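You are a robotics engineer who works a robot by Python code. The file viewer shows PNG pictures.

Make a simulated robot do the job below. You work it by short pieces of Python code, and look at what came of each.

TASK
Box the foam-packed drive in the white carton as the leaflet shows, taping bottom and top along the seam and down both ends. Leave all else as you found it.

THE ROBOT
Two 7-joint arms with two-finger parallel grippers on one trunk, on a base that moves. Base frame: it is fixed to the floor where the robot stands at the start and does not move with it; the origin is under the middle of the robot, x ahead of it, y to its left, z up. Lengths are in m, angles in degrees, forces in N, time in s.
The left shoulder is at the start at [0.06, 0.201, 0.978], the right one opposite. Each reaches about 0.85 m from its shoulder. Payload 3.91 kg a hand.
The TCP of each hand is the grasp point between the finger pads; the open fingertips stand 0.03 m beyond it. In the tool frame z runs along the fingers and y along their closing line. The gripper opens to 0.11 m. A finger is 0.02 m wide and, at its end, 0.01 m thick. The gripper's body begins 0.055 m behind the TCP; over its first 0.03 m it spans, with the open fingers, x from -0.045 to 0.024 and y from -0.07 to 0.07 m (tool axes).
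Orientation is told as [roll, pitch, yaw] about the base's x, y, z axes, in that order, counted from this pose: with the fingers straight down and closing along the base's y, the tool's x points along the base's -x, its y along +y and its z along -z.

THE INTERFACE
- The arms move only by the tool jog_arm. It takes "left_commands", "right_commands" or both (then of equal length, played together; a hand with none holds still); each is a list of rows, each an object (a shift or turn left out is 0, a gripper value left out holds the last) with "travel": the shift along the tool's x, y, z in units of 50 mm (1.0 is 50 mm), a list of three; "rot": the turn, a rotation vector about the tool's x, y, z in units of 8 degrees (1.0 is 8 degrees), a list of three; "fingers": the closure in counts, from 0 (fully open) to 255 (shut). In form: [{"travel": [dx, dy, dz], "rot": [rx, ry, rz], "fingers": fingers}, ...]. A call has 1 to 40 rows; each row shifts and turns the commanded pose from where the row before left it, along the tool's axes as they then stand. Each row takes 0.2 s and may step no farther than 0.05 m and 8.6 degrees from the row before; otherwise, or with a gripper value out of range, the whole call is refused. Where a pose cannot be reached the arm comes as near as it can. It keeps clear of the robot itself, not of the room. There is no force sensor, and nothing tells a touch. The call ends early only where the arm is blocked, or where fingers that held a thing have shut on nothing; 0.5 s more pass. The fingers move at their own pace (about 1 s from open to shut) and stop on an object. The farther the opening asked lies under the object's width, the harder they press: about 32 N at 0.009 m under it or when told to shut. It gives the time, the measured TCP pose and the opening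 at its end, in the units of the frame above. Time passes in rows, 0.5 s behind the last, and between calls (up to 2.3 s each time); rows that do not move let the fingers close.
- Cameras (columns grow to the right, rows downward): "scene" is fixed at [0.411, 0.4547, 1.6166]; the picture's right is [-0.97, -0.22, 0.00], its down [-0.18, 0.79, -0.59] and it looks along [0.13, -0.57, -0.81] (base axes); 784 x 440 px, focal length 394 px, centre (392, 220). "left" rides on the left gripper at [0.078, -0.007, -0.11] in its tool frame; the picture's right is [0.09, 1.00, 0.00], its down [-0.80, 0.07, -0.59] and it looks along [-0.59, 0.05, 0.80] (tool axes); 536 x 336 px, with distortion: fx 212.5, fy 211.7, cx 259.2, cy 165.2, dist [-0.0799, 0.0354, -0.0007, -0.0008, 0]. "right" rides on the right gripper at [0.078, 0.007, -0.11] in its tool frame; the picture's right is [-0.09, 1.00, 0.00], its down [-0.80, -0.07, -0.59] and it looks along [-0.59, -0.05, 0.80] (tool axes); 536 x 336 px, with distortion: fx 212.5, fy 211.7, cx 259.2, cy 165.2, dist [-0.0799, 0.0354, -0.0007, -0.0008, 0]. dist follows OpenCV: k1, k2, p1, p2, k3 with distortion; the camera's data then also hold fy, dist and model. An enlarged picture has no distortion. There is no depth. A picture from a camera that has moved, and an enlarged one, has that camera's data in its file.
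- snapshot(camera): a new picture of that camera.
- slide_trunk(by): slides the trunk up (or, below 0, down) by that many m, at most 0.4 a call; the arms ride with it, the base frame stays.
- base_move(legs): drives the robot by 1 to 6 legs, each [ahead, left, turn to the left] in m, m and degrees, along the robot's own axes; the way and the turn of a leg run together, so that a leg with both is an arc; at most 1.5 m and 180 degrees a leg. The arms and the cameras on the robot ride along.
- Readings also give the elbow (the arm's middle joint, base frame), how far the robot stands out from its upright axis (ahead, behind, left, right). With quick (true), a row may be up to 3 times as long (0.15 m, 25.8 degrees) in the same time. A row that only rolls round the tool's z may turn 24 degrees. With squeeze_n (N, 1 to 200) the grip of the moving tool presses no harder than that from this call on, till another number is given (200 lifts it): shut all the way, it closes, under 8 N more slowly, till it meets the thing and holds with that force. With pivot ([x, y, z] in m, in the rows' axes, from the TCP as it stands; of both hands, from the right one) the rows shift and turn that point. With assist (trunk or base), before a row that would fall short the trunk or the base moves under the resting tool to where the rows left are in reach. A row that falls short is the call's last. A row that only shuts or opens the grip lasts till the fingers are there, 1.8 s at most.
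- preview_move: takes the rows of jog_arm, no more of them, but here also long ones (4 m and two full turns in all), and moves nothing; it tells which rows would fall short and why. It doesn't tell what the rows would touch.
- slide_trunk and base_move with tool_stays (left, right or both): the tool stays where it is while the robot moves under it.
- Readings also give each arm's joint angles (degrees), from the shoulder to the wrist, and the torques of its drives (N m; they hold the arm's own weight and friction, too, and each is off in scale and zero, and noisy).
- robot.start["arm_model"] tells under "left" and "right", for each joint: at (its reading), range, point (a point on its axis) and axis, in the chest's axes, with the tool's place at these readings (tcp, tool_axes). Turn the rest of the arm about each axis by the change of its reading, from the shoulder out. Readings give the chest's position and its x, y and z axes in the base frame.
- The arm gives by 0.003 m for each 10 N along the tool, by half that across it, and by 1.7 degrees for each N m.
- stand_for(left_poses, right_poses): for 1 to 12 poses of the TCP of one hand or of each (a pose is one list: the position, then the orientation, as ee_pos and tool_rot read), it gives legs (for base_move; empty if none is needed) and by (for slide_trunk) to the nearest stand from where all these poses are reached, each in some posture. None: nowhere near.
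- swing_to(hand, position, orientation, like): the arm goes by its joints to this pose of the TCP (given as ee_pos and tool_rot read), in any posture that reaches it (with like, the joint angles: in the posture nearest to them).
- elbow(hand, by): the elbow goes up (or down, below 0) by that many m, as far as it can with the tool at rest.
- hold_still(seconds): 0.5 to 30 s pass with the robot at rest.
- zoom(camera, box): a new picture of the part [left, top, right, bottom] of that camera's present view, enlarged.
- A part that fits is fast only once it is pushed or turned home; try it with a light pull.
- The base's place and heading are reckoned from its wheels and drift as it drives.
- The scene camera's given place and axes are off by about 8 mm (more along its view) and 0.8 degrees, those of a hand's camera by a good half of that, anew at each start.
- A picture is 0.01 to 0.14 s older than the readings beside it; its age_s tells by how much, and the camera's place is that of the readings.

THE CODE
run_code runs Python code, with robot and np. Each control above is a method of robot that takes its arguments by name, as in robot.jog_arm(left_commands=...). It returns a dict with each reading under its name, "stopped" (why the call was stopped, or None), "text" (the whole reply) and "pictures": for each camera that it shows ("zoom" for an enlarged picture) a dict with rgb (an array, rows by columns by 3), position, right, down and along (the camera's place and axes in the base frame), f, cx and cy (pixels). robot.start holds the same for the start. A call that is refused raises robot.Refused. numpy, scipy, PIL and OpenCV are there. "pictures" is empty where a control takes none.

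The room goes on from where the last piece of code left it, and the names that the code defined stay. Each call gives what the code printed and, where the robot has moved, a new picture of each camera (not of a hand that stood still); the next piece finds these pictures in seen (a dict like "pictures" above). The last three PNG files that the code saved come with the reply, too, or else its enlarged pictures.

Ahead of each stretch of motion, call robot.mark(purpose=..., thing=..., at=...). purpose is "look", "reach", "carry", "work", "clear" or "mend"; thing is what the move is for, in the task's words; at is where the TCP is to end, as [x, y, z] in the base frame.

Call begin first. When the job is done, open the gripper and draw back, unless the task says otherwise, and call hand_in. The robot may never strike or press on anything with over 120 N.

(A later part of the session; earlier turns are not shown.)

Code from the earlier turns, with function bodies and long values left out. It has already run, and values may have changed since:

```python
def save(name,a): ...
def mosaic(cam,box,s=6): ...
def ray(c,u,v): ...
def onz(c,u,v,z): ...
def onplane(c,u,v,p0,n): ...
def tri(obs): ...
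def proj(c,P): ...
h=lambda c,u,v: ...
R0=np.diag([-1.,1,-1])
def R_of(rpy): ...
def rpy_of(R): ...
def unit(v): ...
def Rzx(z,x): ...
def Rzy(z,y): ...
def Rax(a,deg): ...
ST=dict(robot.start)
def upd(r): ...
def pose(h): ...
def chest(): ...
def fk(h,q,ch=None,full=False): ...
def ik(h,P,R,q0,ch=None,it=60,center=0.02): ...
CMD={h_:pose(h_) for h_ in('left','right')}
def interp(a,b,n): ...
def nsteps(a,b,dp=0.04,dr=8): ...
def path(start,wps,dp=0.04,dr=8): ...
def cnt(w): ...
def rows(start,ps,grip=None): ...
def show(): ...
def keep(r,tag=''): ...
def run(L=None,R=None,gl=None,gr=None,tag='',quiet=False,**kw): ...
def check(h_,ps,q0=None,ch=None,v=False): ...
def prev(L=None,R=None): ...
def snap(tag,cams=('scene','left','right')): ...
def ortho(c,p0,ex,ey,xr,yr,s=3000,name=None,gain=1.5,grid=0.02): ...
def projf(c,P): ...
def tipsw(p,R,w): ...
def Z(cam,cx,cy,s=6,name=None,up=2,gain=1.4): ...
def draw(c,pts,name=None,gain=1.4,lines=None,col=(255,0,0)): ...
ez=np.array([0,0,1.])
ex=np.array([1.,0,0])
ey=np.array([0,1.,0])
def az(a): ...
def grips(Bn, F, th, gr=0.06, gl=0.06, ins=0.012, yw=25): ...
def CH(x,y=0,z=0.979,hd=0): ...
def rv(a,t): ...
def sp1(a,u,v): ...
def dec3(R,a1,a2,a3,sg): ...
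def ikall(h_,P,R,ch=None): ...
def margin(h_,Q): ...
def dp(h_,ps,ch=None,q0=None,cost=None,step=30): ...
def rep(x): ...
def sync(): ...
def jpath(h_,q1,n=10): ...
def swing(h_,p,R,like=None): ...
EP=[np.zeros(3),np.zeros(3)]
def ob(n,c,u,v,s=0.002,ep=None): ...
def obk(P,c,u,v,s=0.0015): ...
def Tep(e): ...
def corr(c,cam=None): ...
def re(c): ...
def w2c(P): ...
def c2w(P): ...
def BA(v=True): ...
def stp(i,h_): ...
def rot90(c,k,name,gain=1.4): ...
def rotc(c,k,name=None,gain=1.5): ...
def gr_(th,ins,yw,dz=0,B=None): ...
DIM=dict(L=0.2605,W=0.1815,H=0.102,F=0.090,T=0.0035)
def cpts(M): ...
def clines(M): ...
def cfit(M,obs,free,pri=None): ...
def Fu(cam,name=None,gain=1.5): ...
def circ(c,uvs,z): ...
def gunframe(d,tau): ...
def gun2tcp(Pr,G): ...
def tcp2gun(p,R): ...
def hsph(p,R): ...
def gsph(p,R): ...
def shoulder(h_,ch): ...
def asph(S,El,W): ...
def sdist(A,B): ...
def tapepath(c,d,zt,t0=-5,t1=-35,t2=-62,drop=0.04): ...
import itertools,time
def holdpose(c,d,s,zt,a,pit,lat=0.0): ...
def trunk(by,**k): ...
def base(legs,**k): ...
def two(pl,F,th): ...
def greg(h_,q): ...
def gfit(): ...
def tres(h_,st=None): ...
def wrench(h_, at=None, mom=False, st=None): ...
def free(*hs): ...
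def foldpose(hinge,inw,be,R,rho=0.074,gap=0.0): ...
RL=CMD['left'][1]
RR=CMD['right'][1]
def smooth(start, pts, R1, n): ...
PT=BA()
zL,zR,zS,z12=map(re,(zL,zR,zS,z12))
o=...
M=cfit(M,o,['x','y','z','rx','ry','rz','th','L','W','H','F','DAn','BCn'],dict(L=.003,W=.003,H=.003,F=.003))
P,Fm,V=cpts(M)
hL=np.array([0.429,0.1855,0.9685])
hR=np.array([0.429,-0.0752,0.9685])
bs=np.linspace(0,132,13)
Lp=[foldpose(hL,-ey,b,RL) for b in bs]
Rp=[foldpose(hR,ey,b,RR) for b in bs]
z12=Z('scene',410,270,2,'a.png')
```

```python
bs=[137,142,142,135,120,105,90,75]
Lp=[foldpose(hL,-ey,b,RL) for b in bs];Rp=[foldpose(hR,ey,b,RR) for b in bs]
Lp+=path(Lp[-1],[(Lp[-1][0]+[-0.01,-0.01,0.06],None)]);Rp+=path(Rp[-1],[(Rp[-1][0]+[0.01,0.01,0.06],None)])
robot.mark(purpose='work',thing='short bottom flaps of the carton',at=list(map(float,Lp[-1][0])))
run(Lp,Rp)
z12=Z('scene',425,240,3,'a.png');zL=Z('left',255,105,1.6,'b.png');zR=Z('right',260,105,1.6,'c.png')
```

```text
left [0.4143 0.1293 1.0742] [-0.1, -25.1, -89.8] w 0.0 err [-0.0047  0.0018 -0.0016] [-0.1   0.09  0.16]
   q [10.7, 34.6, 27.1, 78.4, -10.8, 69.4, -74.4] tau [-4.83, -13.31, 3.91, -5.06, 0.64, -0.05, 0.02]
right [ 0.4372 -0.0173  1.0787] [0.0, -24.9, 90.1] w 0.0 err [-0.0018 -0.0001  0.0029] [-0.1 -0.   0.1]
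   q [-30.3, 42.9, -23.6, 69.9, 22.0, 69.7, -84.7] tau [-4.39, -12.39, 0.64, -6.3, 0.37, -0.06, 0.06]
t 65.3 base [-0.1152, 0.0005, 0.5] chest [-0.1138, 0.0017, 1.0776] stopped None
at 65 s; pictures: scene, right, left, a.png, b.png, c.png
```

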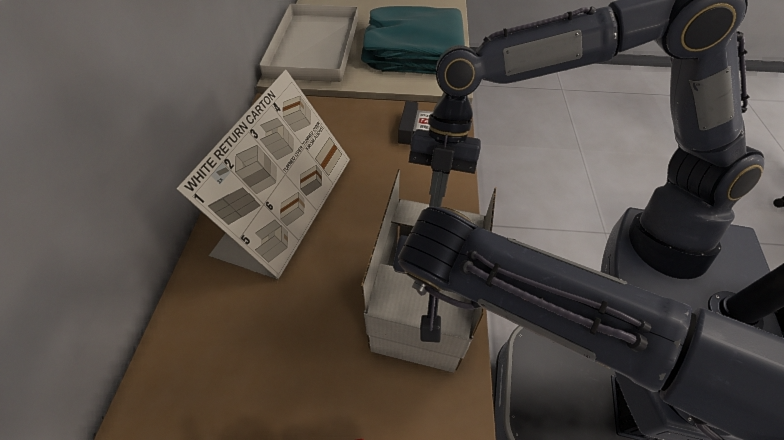

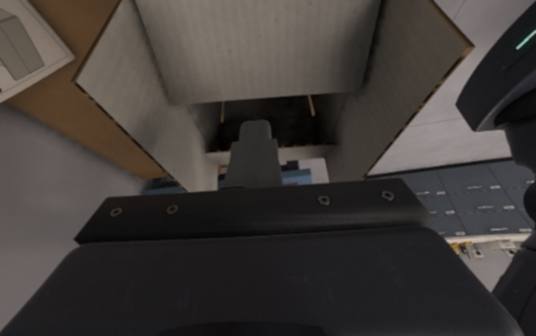

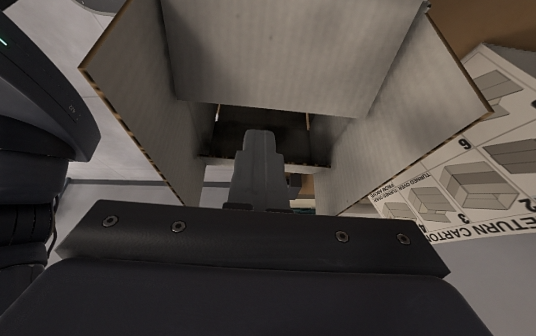

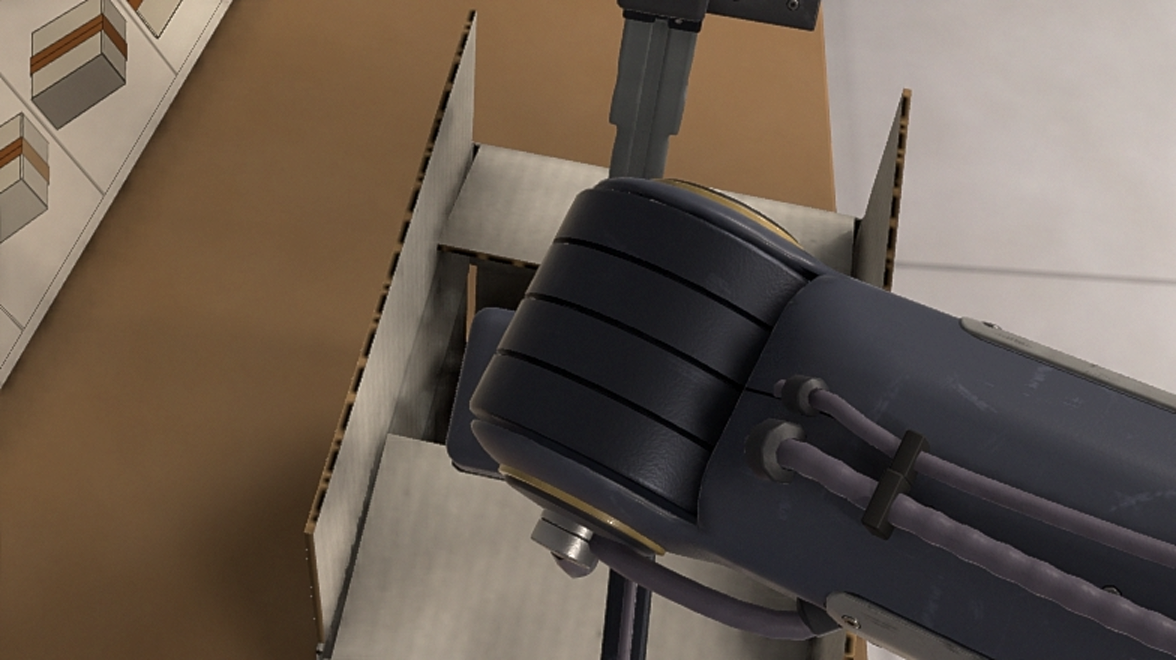

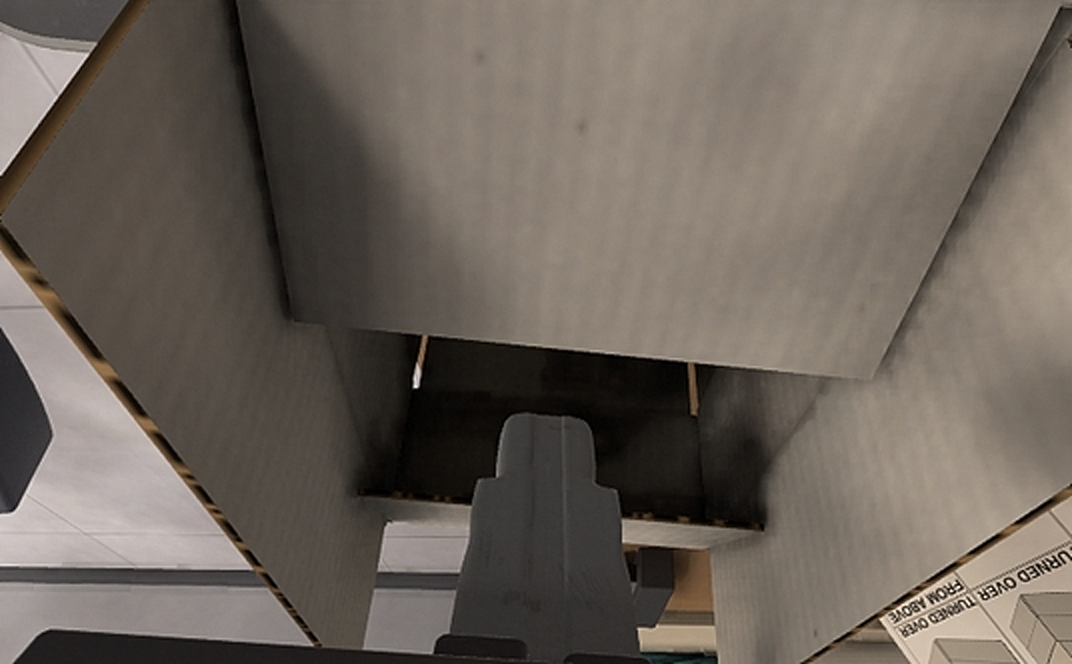

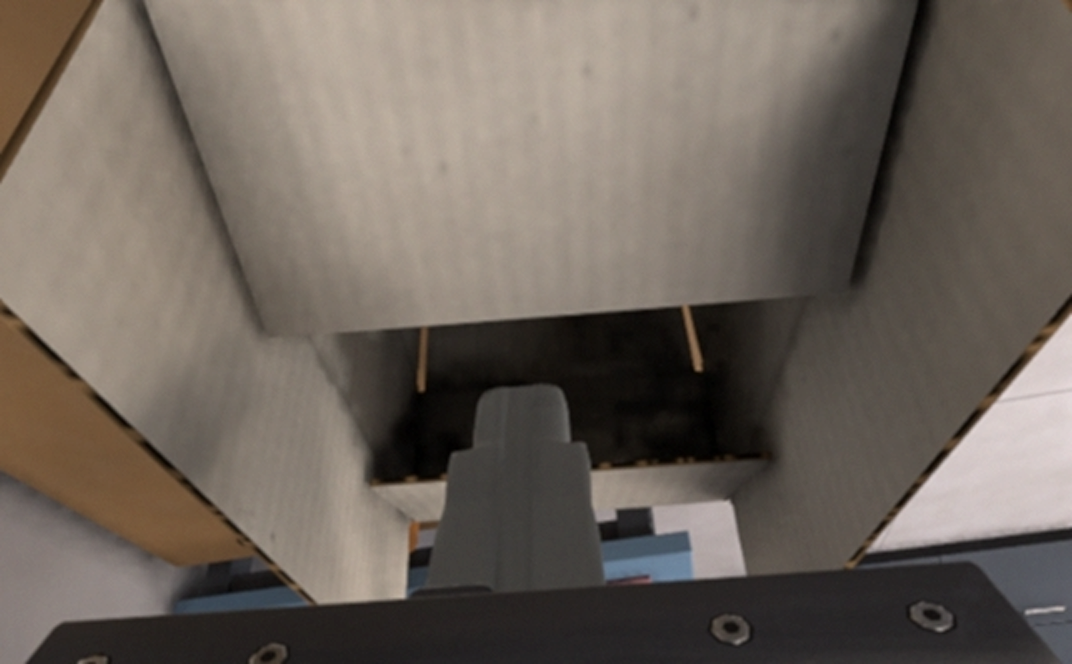

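```python
free('left','right')
o=[('DAnAt',z12,470,9),('BCnBt',z12,911,90),('DAnDt',z12,304,531),('ABnAt',z12,439,244),('CDnDt',z12,387,434),('CDnCt',zL,291,320),('CDnDt',zL,873,380),('ABnBt',zL,358,496),('ABnAt',zL,765,530),('ABnAt',zR,264,337),('ABnBt',zR,850,292),('CDnDt',zR,371,486),('CDnCt',zR,771,458)]
M=cfit(M,o,['x','y','rz','th','ABn','CDn'],dict(ABn=500,CDn=500))
```

```text
{'x': 0.4268, 'y': 0.055, 'rz': -0.0001, 'th': 89.3, 'ABn': 70.4, 'CDn': 72.6}
[1.2 0.3 1.2 0.8 1.2 0.7 0.8 0.9 1.6 2.4 1.  0.5 1.1]
[[ 0.0024 -0.0072 -1.    ]
 [ 0.0001  1.     -0.0072]
 [ 1.     -0.      0.0024]]
at 65 s; pictures: none, as the robot has not moved
```

```python
xf=0.517;zH=0.972
RLs=Rzx([0,-1,0],[0,0,-1])
Lp=path(CMD['left'],[([0.44,0.22,1.075],Rzx([0,-.75,-.66],[0,0,-1])),([xf+0.002,0.232,zH+0.075],RLs)],dp=0.025)
Rp=[CMD['right']]+path(CMD['right'],[([0.405,0.055,1.065],R0)])
print(len(Lp),len(Rp),prev(Lp,Rp),rep(dp('left',Lp,q0=np.array(ST['left_joint angles']))))
n=len(Rp);Rp+=path(Rp[-1],[([0.390,0.055,1.035],R0),([0.390,0.055,0.994],R0)],dp=0.018)
LL=Lp+[Lp[-1]]*(len(Rp)-len(Lp));print(min(sdist(hsph(*a),hsph(*b)) for a,b in zip(LL,Rp)))
robot.mark(purpose='work',thing='short bottom flaps of the carton',at=[0.39,0.055,0.994])
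if 'every' in prev(Lp,Rp): run(Lp,Rp,gl={4:0.03},gr={7:0.11})
z12=Z('scene',410,270,2,'a.png');zL=Z('left',255,130,1.6,'b.png')
```

```text
10 13 every row is in reach (np.float64(2.0), array([ 89.,  41.,  85.,  32., 154.,  21.,  76.]), np.float64(8.0), array([ 18.,  37.,  33.,  76.,  -9.,  71., -79.]), array([ 36.,  77.,  62.,  34.,  10.,  94., -96.]))
0.11909984670878156
left [0.5143 0.2343 1.0448] [-103.7, -89.8, 13.8] w 0.03 err [-0.0047  0.0023 -0.0022] [-0.05  0.19  0.1 ]
   q [34.2, 72.6, 45.3, 36.6, 25.3, 95.1, -101.7] tau [-5.78, -18.92, 4.42, -2.01, 1.29, 0.2, -0.08]
right [0.3869 0.0563 0.9971] [-0.1, 0.0, 0.2] w 0.1098 err [-0.0031  0.0013  0.0031] [-0.1 -0.   0.2]
   q [-58.2, 62.1, -49.8, 72.8, 26.2, 69.3, 13.5] tau [-3.65, -12.78, -1.65, -5.18, 0.16, 0.24, 0.08]
t 69.8 base [-0.1152, 0.0005, 0.5] chest [-0.1136, 0.0017, 1.0773] stopped None
at 70 s; pictures: scene, right, left, a.png, b.png
```

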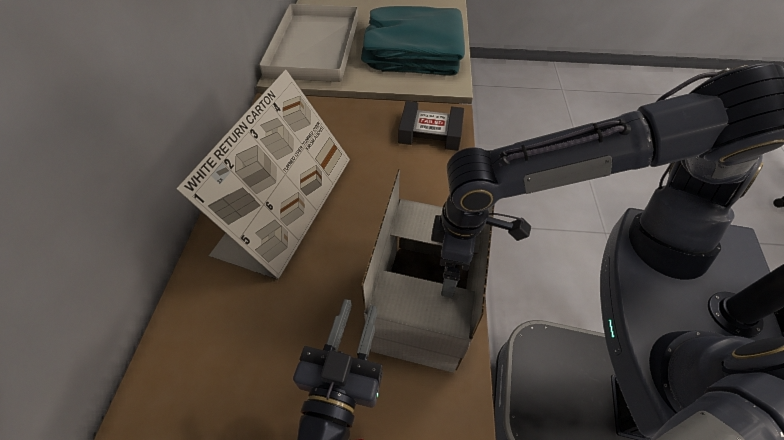

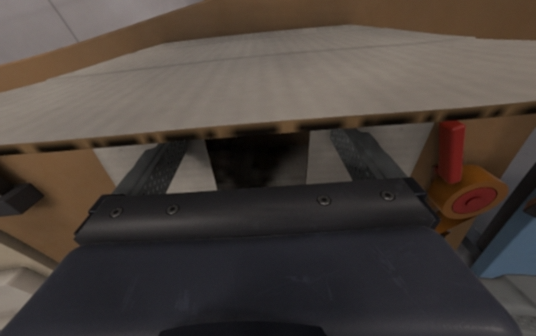

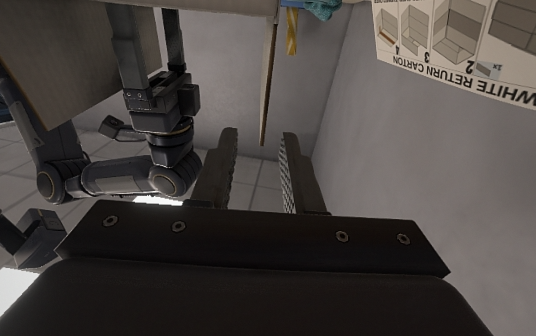

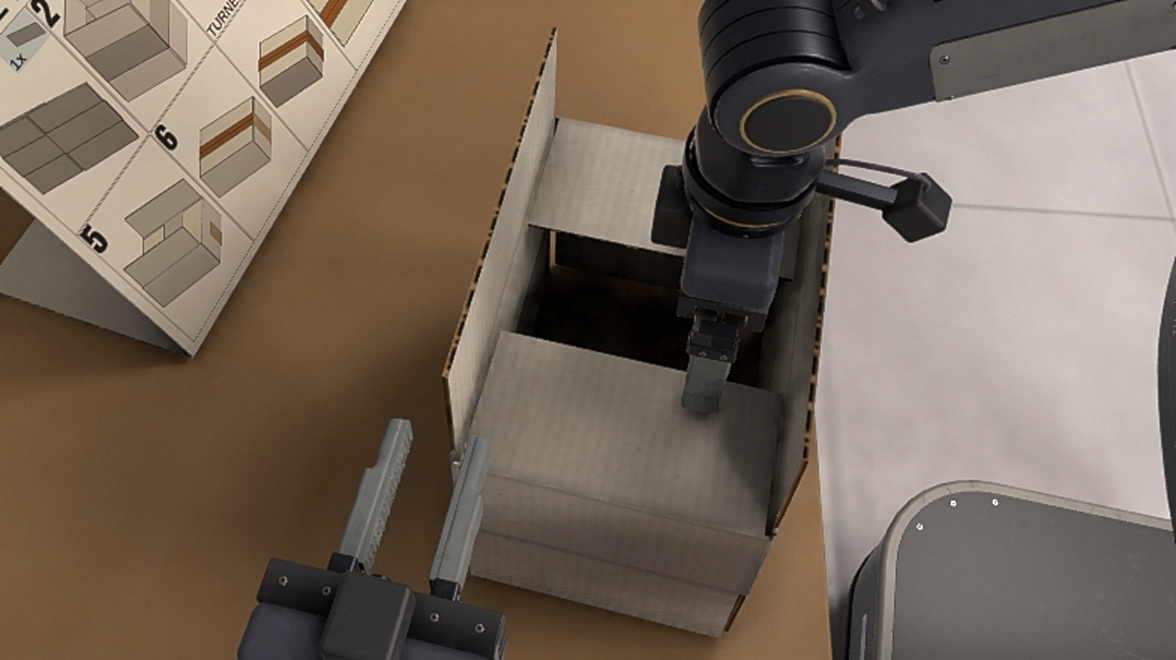

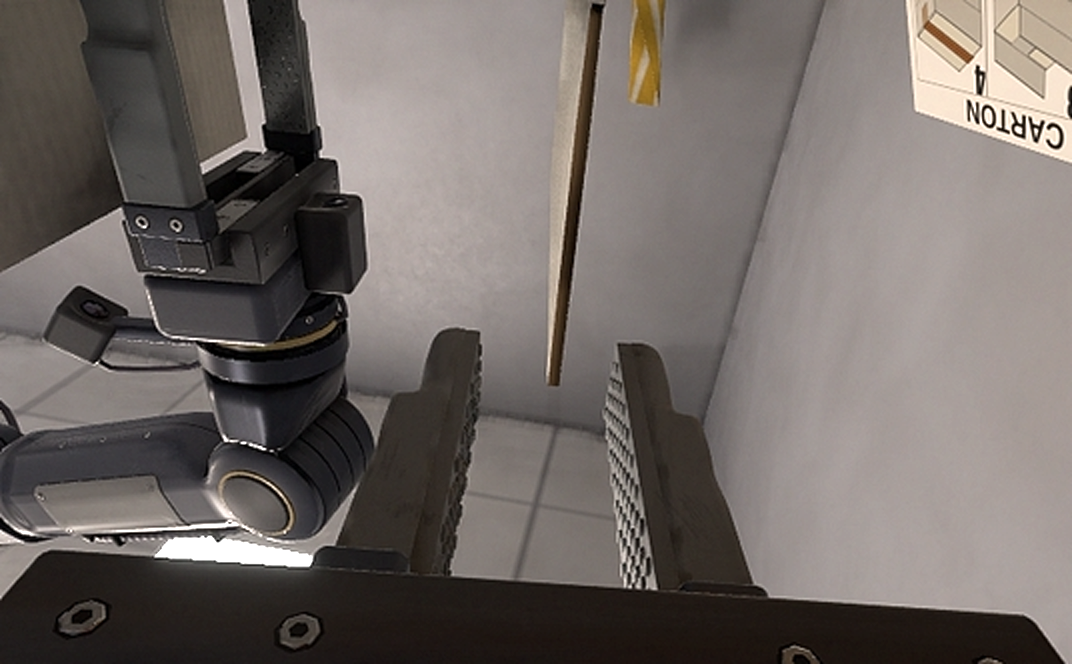

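```python
free('left')
def shiftcmd(h_,d): CMD[h_]=(CMD[h_][0]+np.array(d),CMD[h_][1])
shiftcmd('left',[-0.004,0.0015,-0.0015]);shiftcmd('right',[-0.0028,0.0005,0.002])
a=onplane(zL,554,386,[0,0.183,0],ey);b=onplane(zL,597,8,[0,0.183,0],ey);print(a,b)
xf=float(a[0]+b[0])/2
hg=np.array([xf,0.179,zH])
def rollpose(hg,R,g,r=0.075,ax=-ey): Q=Rax(ax,g+1e-9);return hg+Q@(r*ez),Q@R
g0=rollpose(hg,RLs,0)
Lp=interp(CMD['left'],g0,3)+[g0]+[rollpose(hg,RLs,g) for g in np.linspace(0,73,13)[1:]]
print(prev(Lp))
robot.mark(purpose='work',thing='far long bottom flap of the carton',at=list(map(float,Lp[-1][0])))
if 'every' in prev(Lp) and abs(xf-0.517)<0.006: run(Lp,gl={3:0})
print(wrench('left',mom=True))
z12=Z('scene',410,270,2,'a.png')
```

```text
[0.5172 0.183  1.0578] [0.5172 0.183  0.9714]
every row is in reach
left [0.4454 0.1764 0.9955] [90.1, -17.6, -179.6] w 0.0029 err [-0.0001 -0.0026  0.0016] [-0.1   0.6   0.43]
   q [51.6, 79.7, 70.1, 68.3, 0.2, 73.4, -171.9] tau [-3.73, -14.99, 5.7, 0.06, 0.82, -0.05, -0.27]
right [0.387  0.0563 0.9973] [0.0, 0.0, 0.1] w 0.1098 err [-0.0002  0.0008  0.0013] [0.  0.  0.1]
   q [-58.0, 62.2, -49.8, 72.7, 26.3, 69.1, 13.5] tau [-3.22, -12.2, -1.7, -4.43, 0.0, 0.39, 0.02]
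t 74.3 base [-0.1152, 0.0005, 0.5] chest [-0.1145, 0.0012, 1.0794] stopped None
[ 0.29 -1.25  2.75  0.14  0.26 -0.27]
at 74 s; pictures: scene, left, a.png
```

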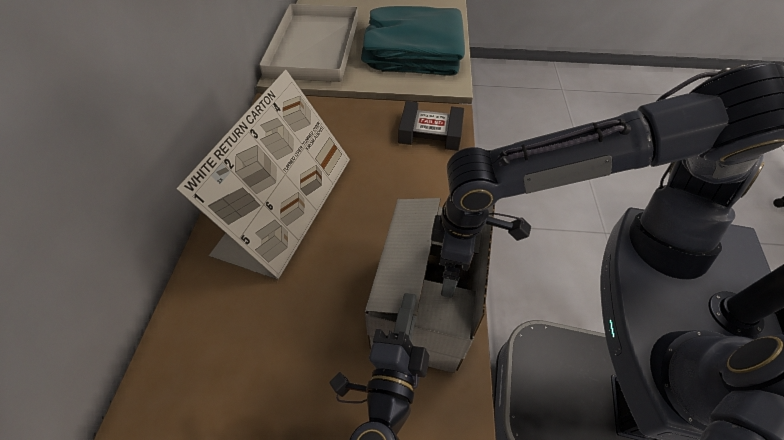

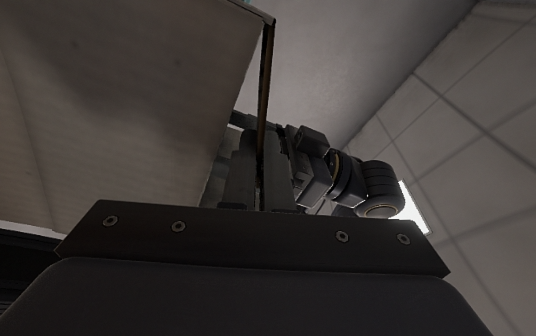

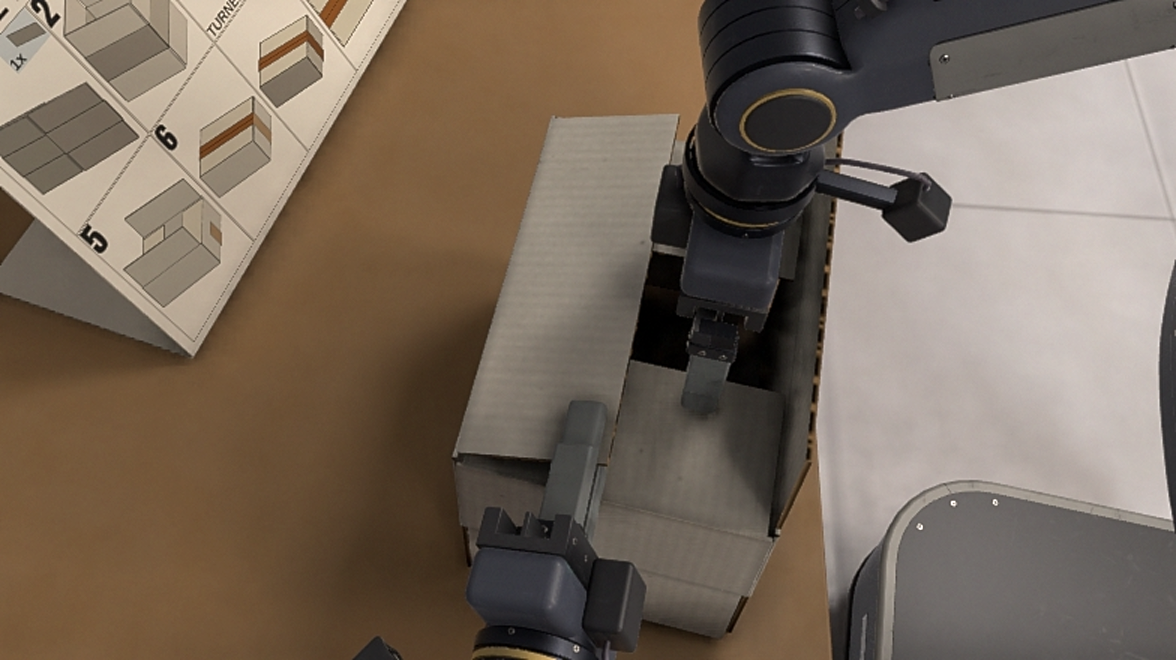

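```python
c=np.array([0.427,0.055,0]);ch=chest();d=ey;ZT=0.9745
def tapepath(c,d,zt,t0=-5,t2=-62,drop=0.04):
    e=0.132+0.012
    w=[(-e,-drop,t0),(-e,0,t0),(-0.13,0.012,t0),(-0.09,0.012,t0),(-0.04,0.012,t0),(0.0,0.012,-20),(0.05,0.012,-35),(0.1,0.012,-50),(0.13,0.012,t2),(e,0,t2),(e,-drop-0.02,t2),(e+0.01,-drop-0.02,-35),(e+0.02,-drop-0.02,-15)]
    return [gun2tcp(np.r_[c[:2],zt+z]+s*d,gunframe(d,t)) for s,z,t in w]
tp=tapepath(c,d,ZT,0);x=dp('left',tp,ch,cost=lambda i,El,W:3*(El[:,1]<0.15));print(rep(x));Q,i=x;print(i['E'].round(2))
SL=shoulder('left',ch);SR=shoulder('right',ch)
LSk=[np.vstack([hsph(*tp[k]),gsph(*tp[k]),np.c_[asph(SL,i['E'][k],tp[k][0]-0.205*tp[k][1][:,2])[0],[0.055]*8]]) for k in range(len(tp))]
for a,pit in itertools.product((-20,0,20,35),(25,35,45)):
    out=[]
    for lat,LS in((0,np.vstack(LSk[:5])),(0.055,np.vstack(LSk[4:]))):
        p,z_=holdpose(c,d,0.045,ZT,a,pit,lat);R=Rzx(z_,-ez);Qr,El,W=ikall('right',p,R,ch)
        ok=(margin('right',Qr).min(1)>10)&(Qr[:,1]>-10)&(np.abs(Qr[:,6])<110)
        if not ok.any(): continue
        dh=sdist(hsph(p,R),LS);A=asph(SR,El[ok],W);da=(np.linalg.norm(A[:,:,None]-LS[None,None,:,:3],axis=3)-LS[:,3]-0.055).min((1,2))
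        k=da.argmax();out.append(f'{dh:.3f} {da[k]:.3f} {Qr[ok][k].round()} {El[ok][k].round(2)} {(da>0.01).sum()}/{ok.sum()}')
    print(a,pit,*out,sep=' | ')
print(ST['right_elbow'])
```

```text
(np.float64(8.4), array([50., 35., 30., 53., 77., 27., 99.]), np.float64(38.0), array([-23.,  53.,  50.,  69., -84.,  82.,  73.]), array([ 61.,  48., 102.,  99., -79.,  67.,  48.]))
[[0.19 0.18 1.31]
 [0.18 0.17 1.32]
 [0.18 0.18 1.32]
 [0.18 0.22 1.32]
 [0.19 0.27 1.31]
 [0.15 0.41 1.25]
 [0.09 0.49 1.17]
 [0.04 0.53 1.09]
 [0.02 0.53 1.04]
 [0.01 0.53 1.04]
 [0.   0.53 1.  ]
 [0.03 0.53 1.13]
 [0.06 0.49 1.22]]
-20 | 25 | 0.056 0.009 [-59.  64. -11.  88.  95. -62. -49.] [ 0.1  -0.    1.31] 0/40 | 0.022 0.051 [-51.  61.   8.  96.  87. -78. -43.] [ 0.13 -0.04  1.31] 15/37
-20 | 35 | 0.056 -0.000 [-63.  62. -21.  86. 114. -50. -63.] [ 0.08 -0.    1.32] 0/46 | 0.021 0.048 [-53.  57.   3.  95.  98. -67. -52.] [ 0.12 -0.05  1.33] 21/42
-20 | 45 | 0.055 -0.010 [-69.  63. -36.  83. 144. -42. -87.] [0.05 0.02 1.32] 0/60 | 0.019 0.039 [-74.  58. -31.  92. 137. -44. -77.] [0.03 0.   1.34] 27/48
0 | 25 | 0.050 0.040 [   3.   95.   75.  104.   20. -104.  -91.] [ 0.28 -0.2   1.05] 15/52 | 0.024 0.081 [-58.  54.  -7. 111.  71. -56. -35.] [ 0.09 -0.05  1.35] 41/41
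0 | 35 | 0.049 0.039 [   2.   95.   82.  100.   30. -105.  -95.] [ 0.28 -0.2   1.05] 16/63 | 0.022 0.078 [-66.  51. -18. 108.  87. -39. -49.] [ 0.05 -0.05  1.36] 49/49
0 | 45 | 0.039 0.033 [   1.   92.   85.   95.   43. -104.  -98.] [ 0.28 -0.2   1.07] 6/82 | 0.020 0.061 [-87.  63. -55. 104.  -2.  16.  54.] [-0.04  0.03  1.33] 57/67
20 | 25 | 0.023 0.061 [  17.   97.   81.  113.   19.  -85. -108.] [ 0.27 -0.27  1.01] 29/62 | 0.023 0.112 [  15.  102.   82.  121.   16.  -96. -107.] [ 0.27 -0.25  0.98] 60/60
20 | 35 | 0.018 0.055 [  14.  104.   93.  108. -153.   93.   59.] [ 0.27 -0.24  0.98] 30/76 | 0.022 0.094 [  12.  102.   89.  117. -152.  100.   68.] [ 0.27 -0.24  0.99] 74/74
20 | 45 | 0.009 0.044 [   9.  106.  102.  102. -147.  101.   52.] [ 0.27 -0.21  0.97] 12/82 | 0.020 0.073 [-90.  69. -69. 111.  97.  24. -57.] [-0.06  0.06  1.3 ] 82/82
35 | 25 | -0.002 0.065 [  26.  104.   89.  114. -154.   71.   50.] [ 0.24 -0.31  0.95] 35/70 | 0.022 0.107 [ 16.  70.  62. 124.  28. -62. -86.] [ 0.25 -0.32  1.16] 66/66
35 | 35 | -0.006 0.048 [  21.  107.   98.  109. -145.   83.   40.] [ 0.25 -0.27  0.95] 27/80 | 0.021 0.091 [  21.  106.   95.  119. -146.   89.   49.] [ 0.25 -0.27  0.95] 80/80
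35 | 45 | -0.013 0.029 [  17.   95.   94.  103. -129.   84.   45.] [ 0.27 -0.28  1.02] 16/86 | 0.010 0.072 [  15.  106.  102.  113. -137.   98.   45.] [ 0.26 -0.25  0.96] 88/88
[0.1028, -0.0183, 1.3158]
at 74 s; pictures: none, as the robot has not moved
```

```python
def Rhold(a,pit): return Rzx(az(a)*np.cos(np.radians(pit))-ez*np.sin(np.radians(pit)),-az(a)-ez)
def nearpush(hN,b,R,gap=0.0,rho=0.080):
    p,_=foldpose(hN,ex,b,R,rho=rho,gap=gap);return p+0.038*R[:,1],R
hN=np.array([0.337,0.064,zH])
s0=nearpush(hN,0,Rhold(18,50),0.012)
Rp=path(CMD['right'],[([0.385,0.06,1.07],Rhold(3,85)),([0.355,0.07,1.112],Rhold(8,73)),([0.305,0.085,1.11],Rhold(15,58)),s0],dp=0.03)
n=len(Rp)
Rp+=[nearpush(hN,b,Rhold(18,50-15*b/63)) for b in np.linspace(0,63,8)]
RH=Rhold(18,35)
def hold(x,y,z,R=RH): return np.array([x,y,z])-R@[0.01,0,0.03],R
Rp+=interp(Rp[-1],hold(0.427,0.10,1.004),3)
print(prev(R=Rp),min(sdist(hsph(*a),hsph(*CMD['left'])) for a in Rp),np.array([p for p,R in Rp])[n-1:])
robot.mark(purpose='work',thing='near long bottom flap of the carton',at=list(map(float,Rp[-1][0])))
if 'every' in prev(R=Rp): run(R=Rp,gr={3:0.06})
z12=Z('scene',430,270,2.5,'a.png')
```

```text
every row is in reach 0.043238061540212466 [[0.2856 0.0918 1.0686]
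 [0.2976 0.0918 1.0686]
 [0.3096 0.0916 1.0669]
 [0.3213 0.0915 1.0632]
 [0.3326 0.0913 1.0576]
 [0.343  0.0911 1.0502]
 [0.3502 0.0949 1.0426]
 [0.3556 0.0946 1.035 ]
 [0.3599 0.0943 1.0264]
 [0.3763 0.0943 1.0274]
 [0.3927 0.0942 1.0284]
 [0.4091 0.0942 1.0294]]
left [0.4468 0.1794 0.9955] [90.2, -17.3, -179.3] w 0.003 err [0.0013 0.0004 0.0016] [-0.19  0.3   0.76]
   q [51.7, 79.9, 70.2, 68.2, 0.4, 73.2, -172.3] tau [-5.76, -14.77, 5.98, 1.99, 0.65, 1.31, -0.17]
right [0.4055 0.0937 1.0308] [0.4, -55.1, 18.1] w 0.0602 err [-0.0036 -0.0005  0.0014] [ 0.25 -0.02  0.43]
   q [-72.9, 53.0, -46.2, 106.4, 12.9, -7.6, 12.4] tau [-1.14, -10.44, -2.3, -4.8, 0.01, -1.33, 0.0]
t 79.0 base [-0.1152, 0.0005, 0.5] chest [-0.1148, 0.0025, 1.078] stopped None
at 79 s; pictures: scene, right, a.png
```

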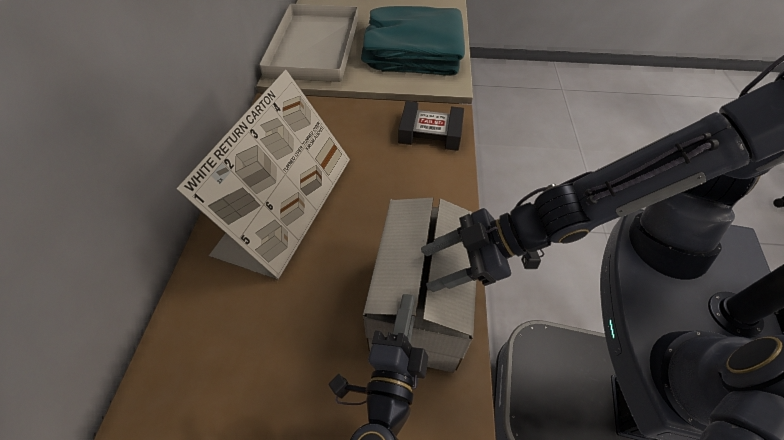

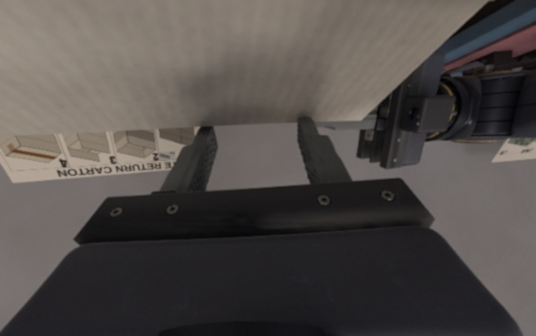

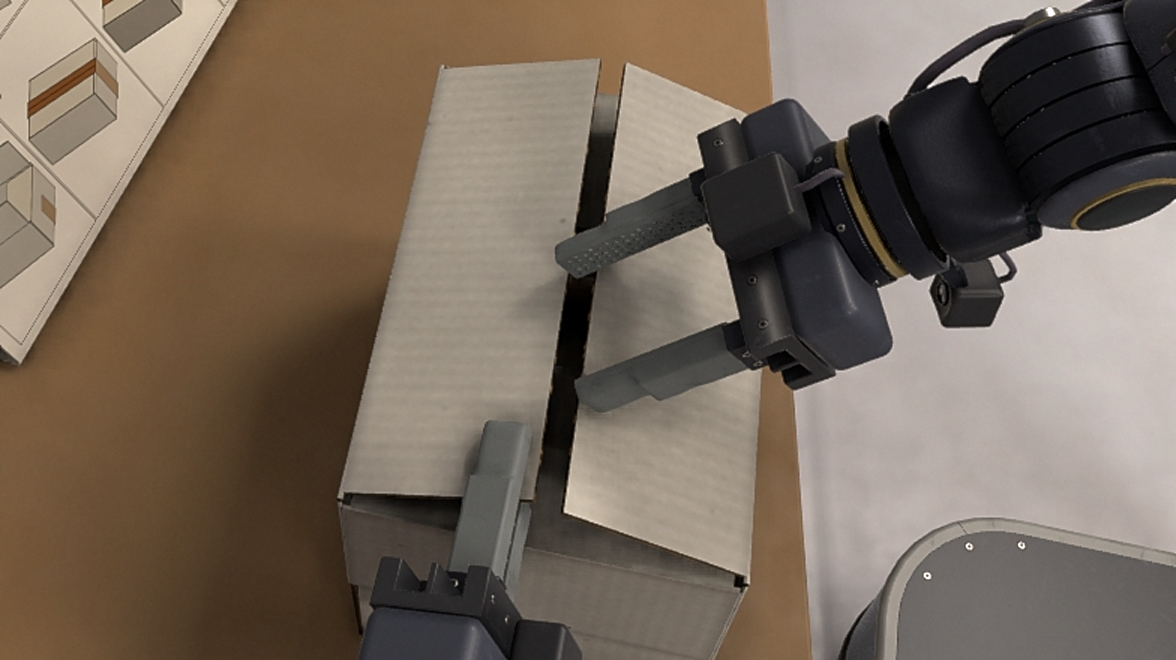

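```python
M.update(DAn=73,BCn=68,rx=0,ry=0)
o=[('DAnAt',z12,600,58),('BCnBt',z12,626,63),('DAnDt',z12,533,498),('BCnCt',z12,565,512),('DAnDh',z12,338,495),('DAnAh',z12,441,67),('BCnCh',z12,749,575)]
M=cfit(M,o,['x','y','z','rz','ry','DAn','BCn'],dict(z=0.002,ry=0.02))
P,Fm,V=cpts(M);print(V,P['DAnAt'],P['DAnDt'],P['BCnBt'],P['BCnCt']);p,R=pose('right')
for y in(-0.04,-0.03,0.03,0.04):print(p+R@[0.01,y,0.03])
print(wrench('right'),wrench('left'))
```

```text
{'x': 0.4346, 'y': 0.0588, 'z': 0.9204, 'rz': 0.0578, 'ry': -0.0275, 'DAn': 70.1, 'BCn': 69.4}
[1.5 1.  1.4 1.1 1.4 1.  1.1]
[[ 0.0275  0.0008 -0.9996]
 [-0.0578  0.9983 -0.0008]
 [ 0.9979  0.0578  0.0275]]
{'B': array([ 0.3522, -0.0755,  0.918 ]), 'C': array([0.3371, 0.185 , 0.9178]), 'A': array([ 0.532 , -0.0674,  0.923 ]), 'D': array([0.5169, 0.1931, 0.9228])} [ 0.4459 -0.0693  1.0045] [0.4312 0.1852 1.0043] [ 0.4329 -0.0677  1.0052] [0.4182 0.1867 1.005 ]
[0.436  0.0618 1.0053]
[0.4329 0.0713 1.0053]
[0.4139 0.1282 1.0056]
[0.4107 0.1377 1.0056]
[-4.02 -0.85  2.87] [5.84 1.29 1.8 ]
at 79 s; pictures: none, as the robot has not moved
```

```python
RH=Rhold(21,35)
Rp=path(CMD['right'],[hold(0.436,0.10,0.9995,RH)+(0.004,)])
robot.mark(purpose='work',thing='long bottom flaps of the carton',at=list(map(float,hold(0.434,0.10,0.975,RH)[0])))
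run(R=Rp,quiet=True)
z12=Z('scene',425,270,4,'a.png');print(pose('right')[0]+pose('right')[1]@[0.01,-0.04,0.03])
```

```text
[0.4488 0.0619 1.0005]
at 80 s; pictures: scene, right, a.png
```

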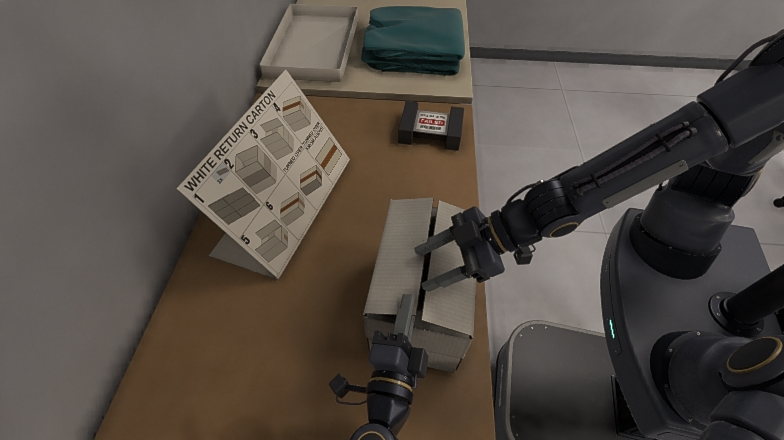

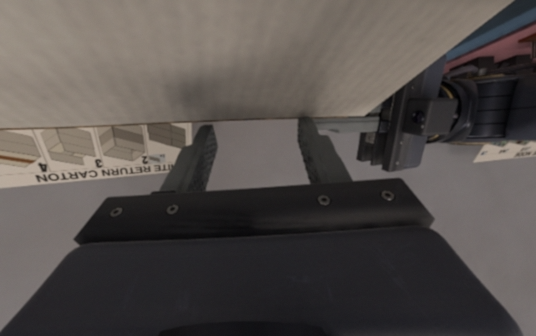

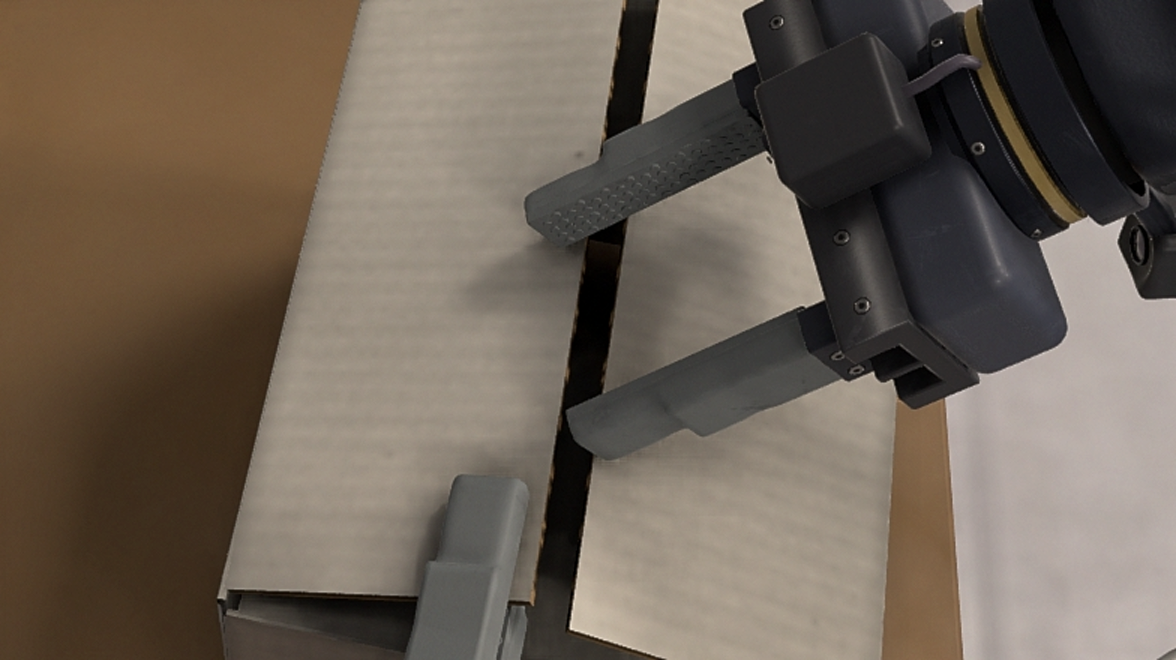

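```python
pl,Rl=CMD['left']
robot.mark(purpose='clear',thing='far long bottom flap of the carton',at=list(map(float,pl+[0,0.07,0.005])))
run(L=[(pl+0.003*ez,Rl)]*2+path((pl+0.003*ez,Rl),[(pl+[-0.002,0.07,0.005],Rax(ey,3)@Rl)],dp=0.02),gl={0:0.013},quiet=True)
robot.mark(purpose='work',thing='long bottom flaps of the carton',at=list(map(float,hold(0.436,0.10,0.977,RH)[0])))
run(R=path(CMD['right'],[hold(0.436,0.10,0.977,RH)+(0.006,)]))
print(wrench('right'))
z12=Z('scene',425,280,2.3,'a.png');zL=rotc(Z('left',265,130,1.5),1,'b.png')
```

```text
left [0.4433 0.2484 0.9991] [90.1, -19.8, -179.9] w 0.0129 err [-0.0002 -0.0006  0.0002] [-0.09 -0.2   0.13]
   q [54.7, 81.7, 76.6, 59.1, -5.4, 85.4, -166.0] tau [-5.16, -15.72, 6.09, 0.98, 1.17, 0.21, -0.08]
right [0.4198 0.092  1.0147] [0.7, -56.8, 20.5] w 0.0596 err [ 0.0014 -0.0012  0.0123] [ 1.   -1.54  0.08]
   q [-65.8, 53.1, -40.3, 105.8, 9.1, -13.5, 11.0] tau [-1.03, -1.18, 2.45, 3.73, -0.21, 4.71, 0.02]
t 82.6 base [-0.1152, 0.0004, 0.5] chest [-0.1155, 0.0013, 1.0784] stopped None
[ 5.38 -0.99 24.46]
at 83 s; pictures: scene, right, left, a.png, b.png
```

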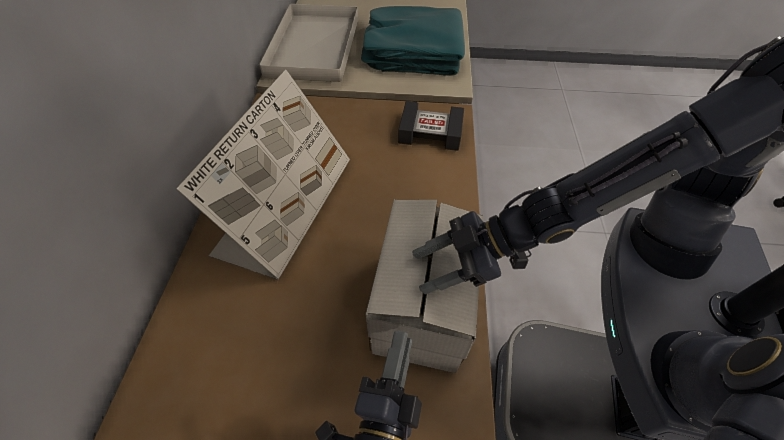

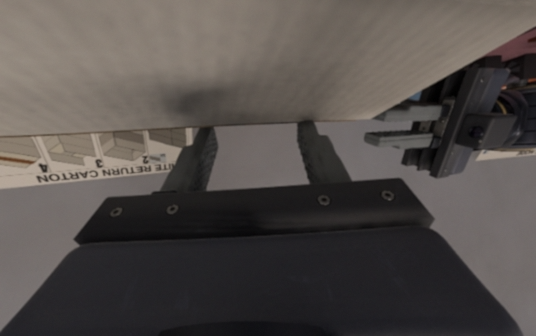

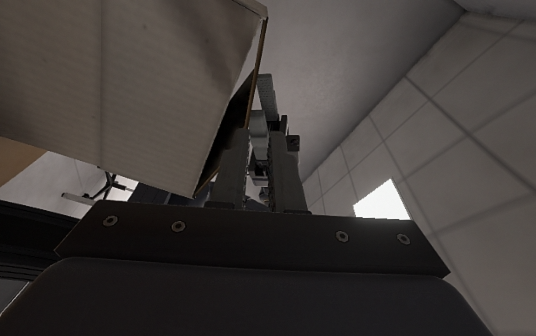

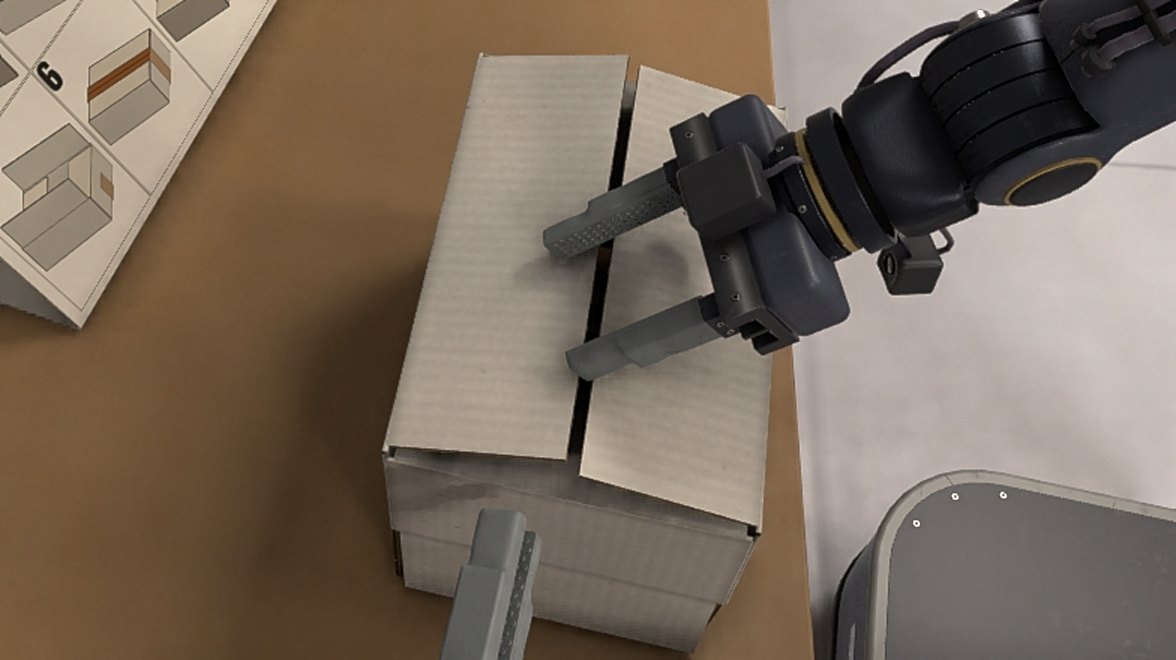

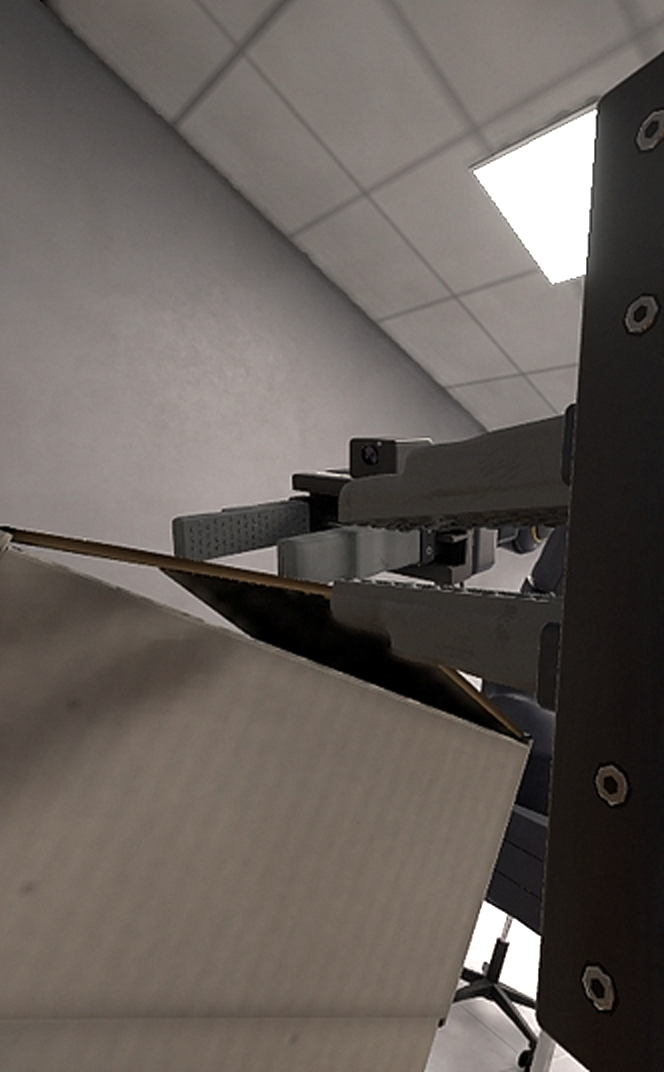

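```python
o=[('DAnAt',z12,628,54),('BCnBt',z12,641,66),('DAnDt',z12,567,458),('BCnCt',z12,580,475),('DAnDh',z12,383,451),('DAnAh',z12,480,54),('BCnCh',z12,761,529),('CDfDt',z12,406,586),('CDfCt',z12,692,652),('CDfDh',z12,401,531),('CDfCh',z12,716,602)]
M=cfit(M,o,['x','y','z','rz','ry','th','DAn','BCn'],dict(z=0.002,ry=0.03))
P,Fm,V=cpts(M);print(V,P['DAnAt'],P['DAnDt'],P['BCnBt'],P['BCnCt']);p,R=pose('right')
for y in(-0.04,-0.03,0.03,0.04):print(p+R@[0.01,y,0.03])
```

```text
{'x': 0.4279, 'y': 0.0586, 'z': 0.9206, 'rz': 0.0505, 'ry': -0.0052, 'th': 87.9, 'DAn': 75.4, 'BCn': 76.2}
[1.1 1.4 0.9 0.7 2.4 1.7 0.6 0.8 0.5 0.6 0.5]
[[ 0.0052  0.0001 -1.    ]
 [-0.0505  0.9987 -0.0001]
 [ 0.9987  0.0505  0.0052]]
{'B': array([ 0.3444, -0.073 ,  0.9202]), 'C': array([0.3313, 0.1875, 0.9201]), 'A': array([ 0.5245, -0.0704,  0.9211]), 'D': array([0.5113, 0.1902, 0.9211])} [ 0.4376 -0.0717  0.9966] [0.4248 0.1828 0.9966] [ 0.4306 -0.0656  0.9954] [0.4177 0.1889 0.9954]
[0.4524 0.0619 0.9896]
[0.4488 0.0712 0.9897]
[0.4273 0.1272 0.9901]
[0.4237 0.1365 0.9902]
at 83 s; pictures: none, as the robot has not moved
```

```python
tipo=np.array([0.01,-0.039,0.03]);pv=np.array([0.4515,0.063,0.978])
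def piv(R,z): return np.r_[pv[:2],z]-R@tipo,R
def Rr_(a,ro): return Rax(az(a),ro+1e-9)@Rhold(a,35)
Rp=[piv(Rr_(21,6),0.981),piv(Rr_(21,12),0.980),piv(Rr_(22,17),0.978),piv(Rr_(27,18),0.978),piv(Rr_(31.5,17),0.978),piv(Rr_(32,12),0.977),piv(Rr_(32,6),0.976),piv(Rr_(32,2),0.975),piv(Rr_(32,0),0.974)]
print([ (p+R@[0.01,0.035,0.03]).round(4) for p,R in Rp]);print(prev(R=Rp))
robot.mark(purpose='mend',thing='long bottom flaps of the carton',at=list(map(float,Rp[-1][0])))
run(R=Rp);print(wrench('right'))
z12=Z('scene',425,280,2.3,'a.png');zL=rotc(Z('left',265,130,1.5),1,'b.png')
p,R=pose('right')
for y in(-0.035,0.035):print(p+R@[0.01,y,0.03])
```

```text
[array([0.4251, 0.1317, 0.9887]), array([0.4256, 0.1306, 0.9954]), array([0.425 , 0.1286, 0.9996]), array([0.4195, 0.1257, 1.0009]), array([0.4145, 0.1233, 0.9996]), array([0.4131, 0.1244, 0.9924]), array([0.4125, 0.1254, 0.9837]), array([0.4123, 0.1257, 0.9776]), array([0.4123, 0.1258, 0.974 ])]
every row is in reach
left [0.4451 0.2486 0.9991] [90.2, -19.9, -179.9] w 0.0129 err [ 0.0016 -0.0004  0.0002] [-0.19 -0.1   0.17]
   q [54.8, 81.6, 76.6, 59.3, -5.3, 85.4, -165.9] tau [-4.8, -16.7, 6.27, 1.25, 1.28, 0.09, -0.02]
right [0.4167 0.0844 1.0037] [1.6, -55.7, 30.6] w 0.0597 err [ 0.0018 -0.0017  0.0043] [ 1.14 -0.13 -0.08]
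   q [-51.0, 46.5, -26.6, 107.9, -9.0, -16.9, 10.0] tau [-2.52, -7.14, 0.71, -1.64, -0.27, 0.57, -0.11]
t 84.7 base [-0.1152, 0.0004, 0.5] chest [-0.1136, 0.0016, 1.0764] stopped None
[ 1.11 -2.03  9.36]
[0.4513 0.0652 0.978 ]
[0.4142 0.1246 0.9791]
at 85 s; pictures: scene, right, a.png, b.png
```

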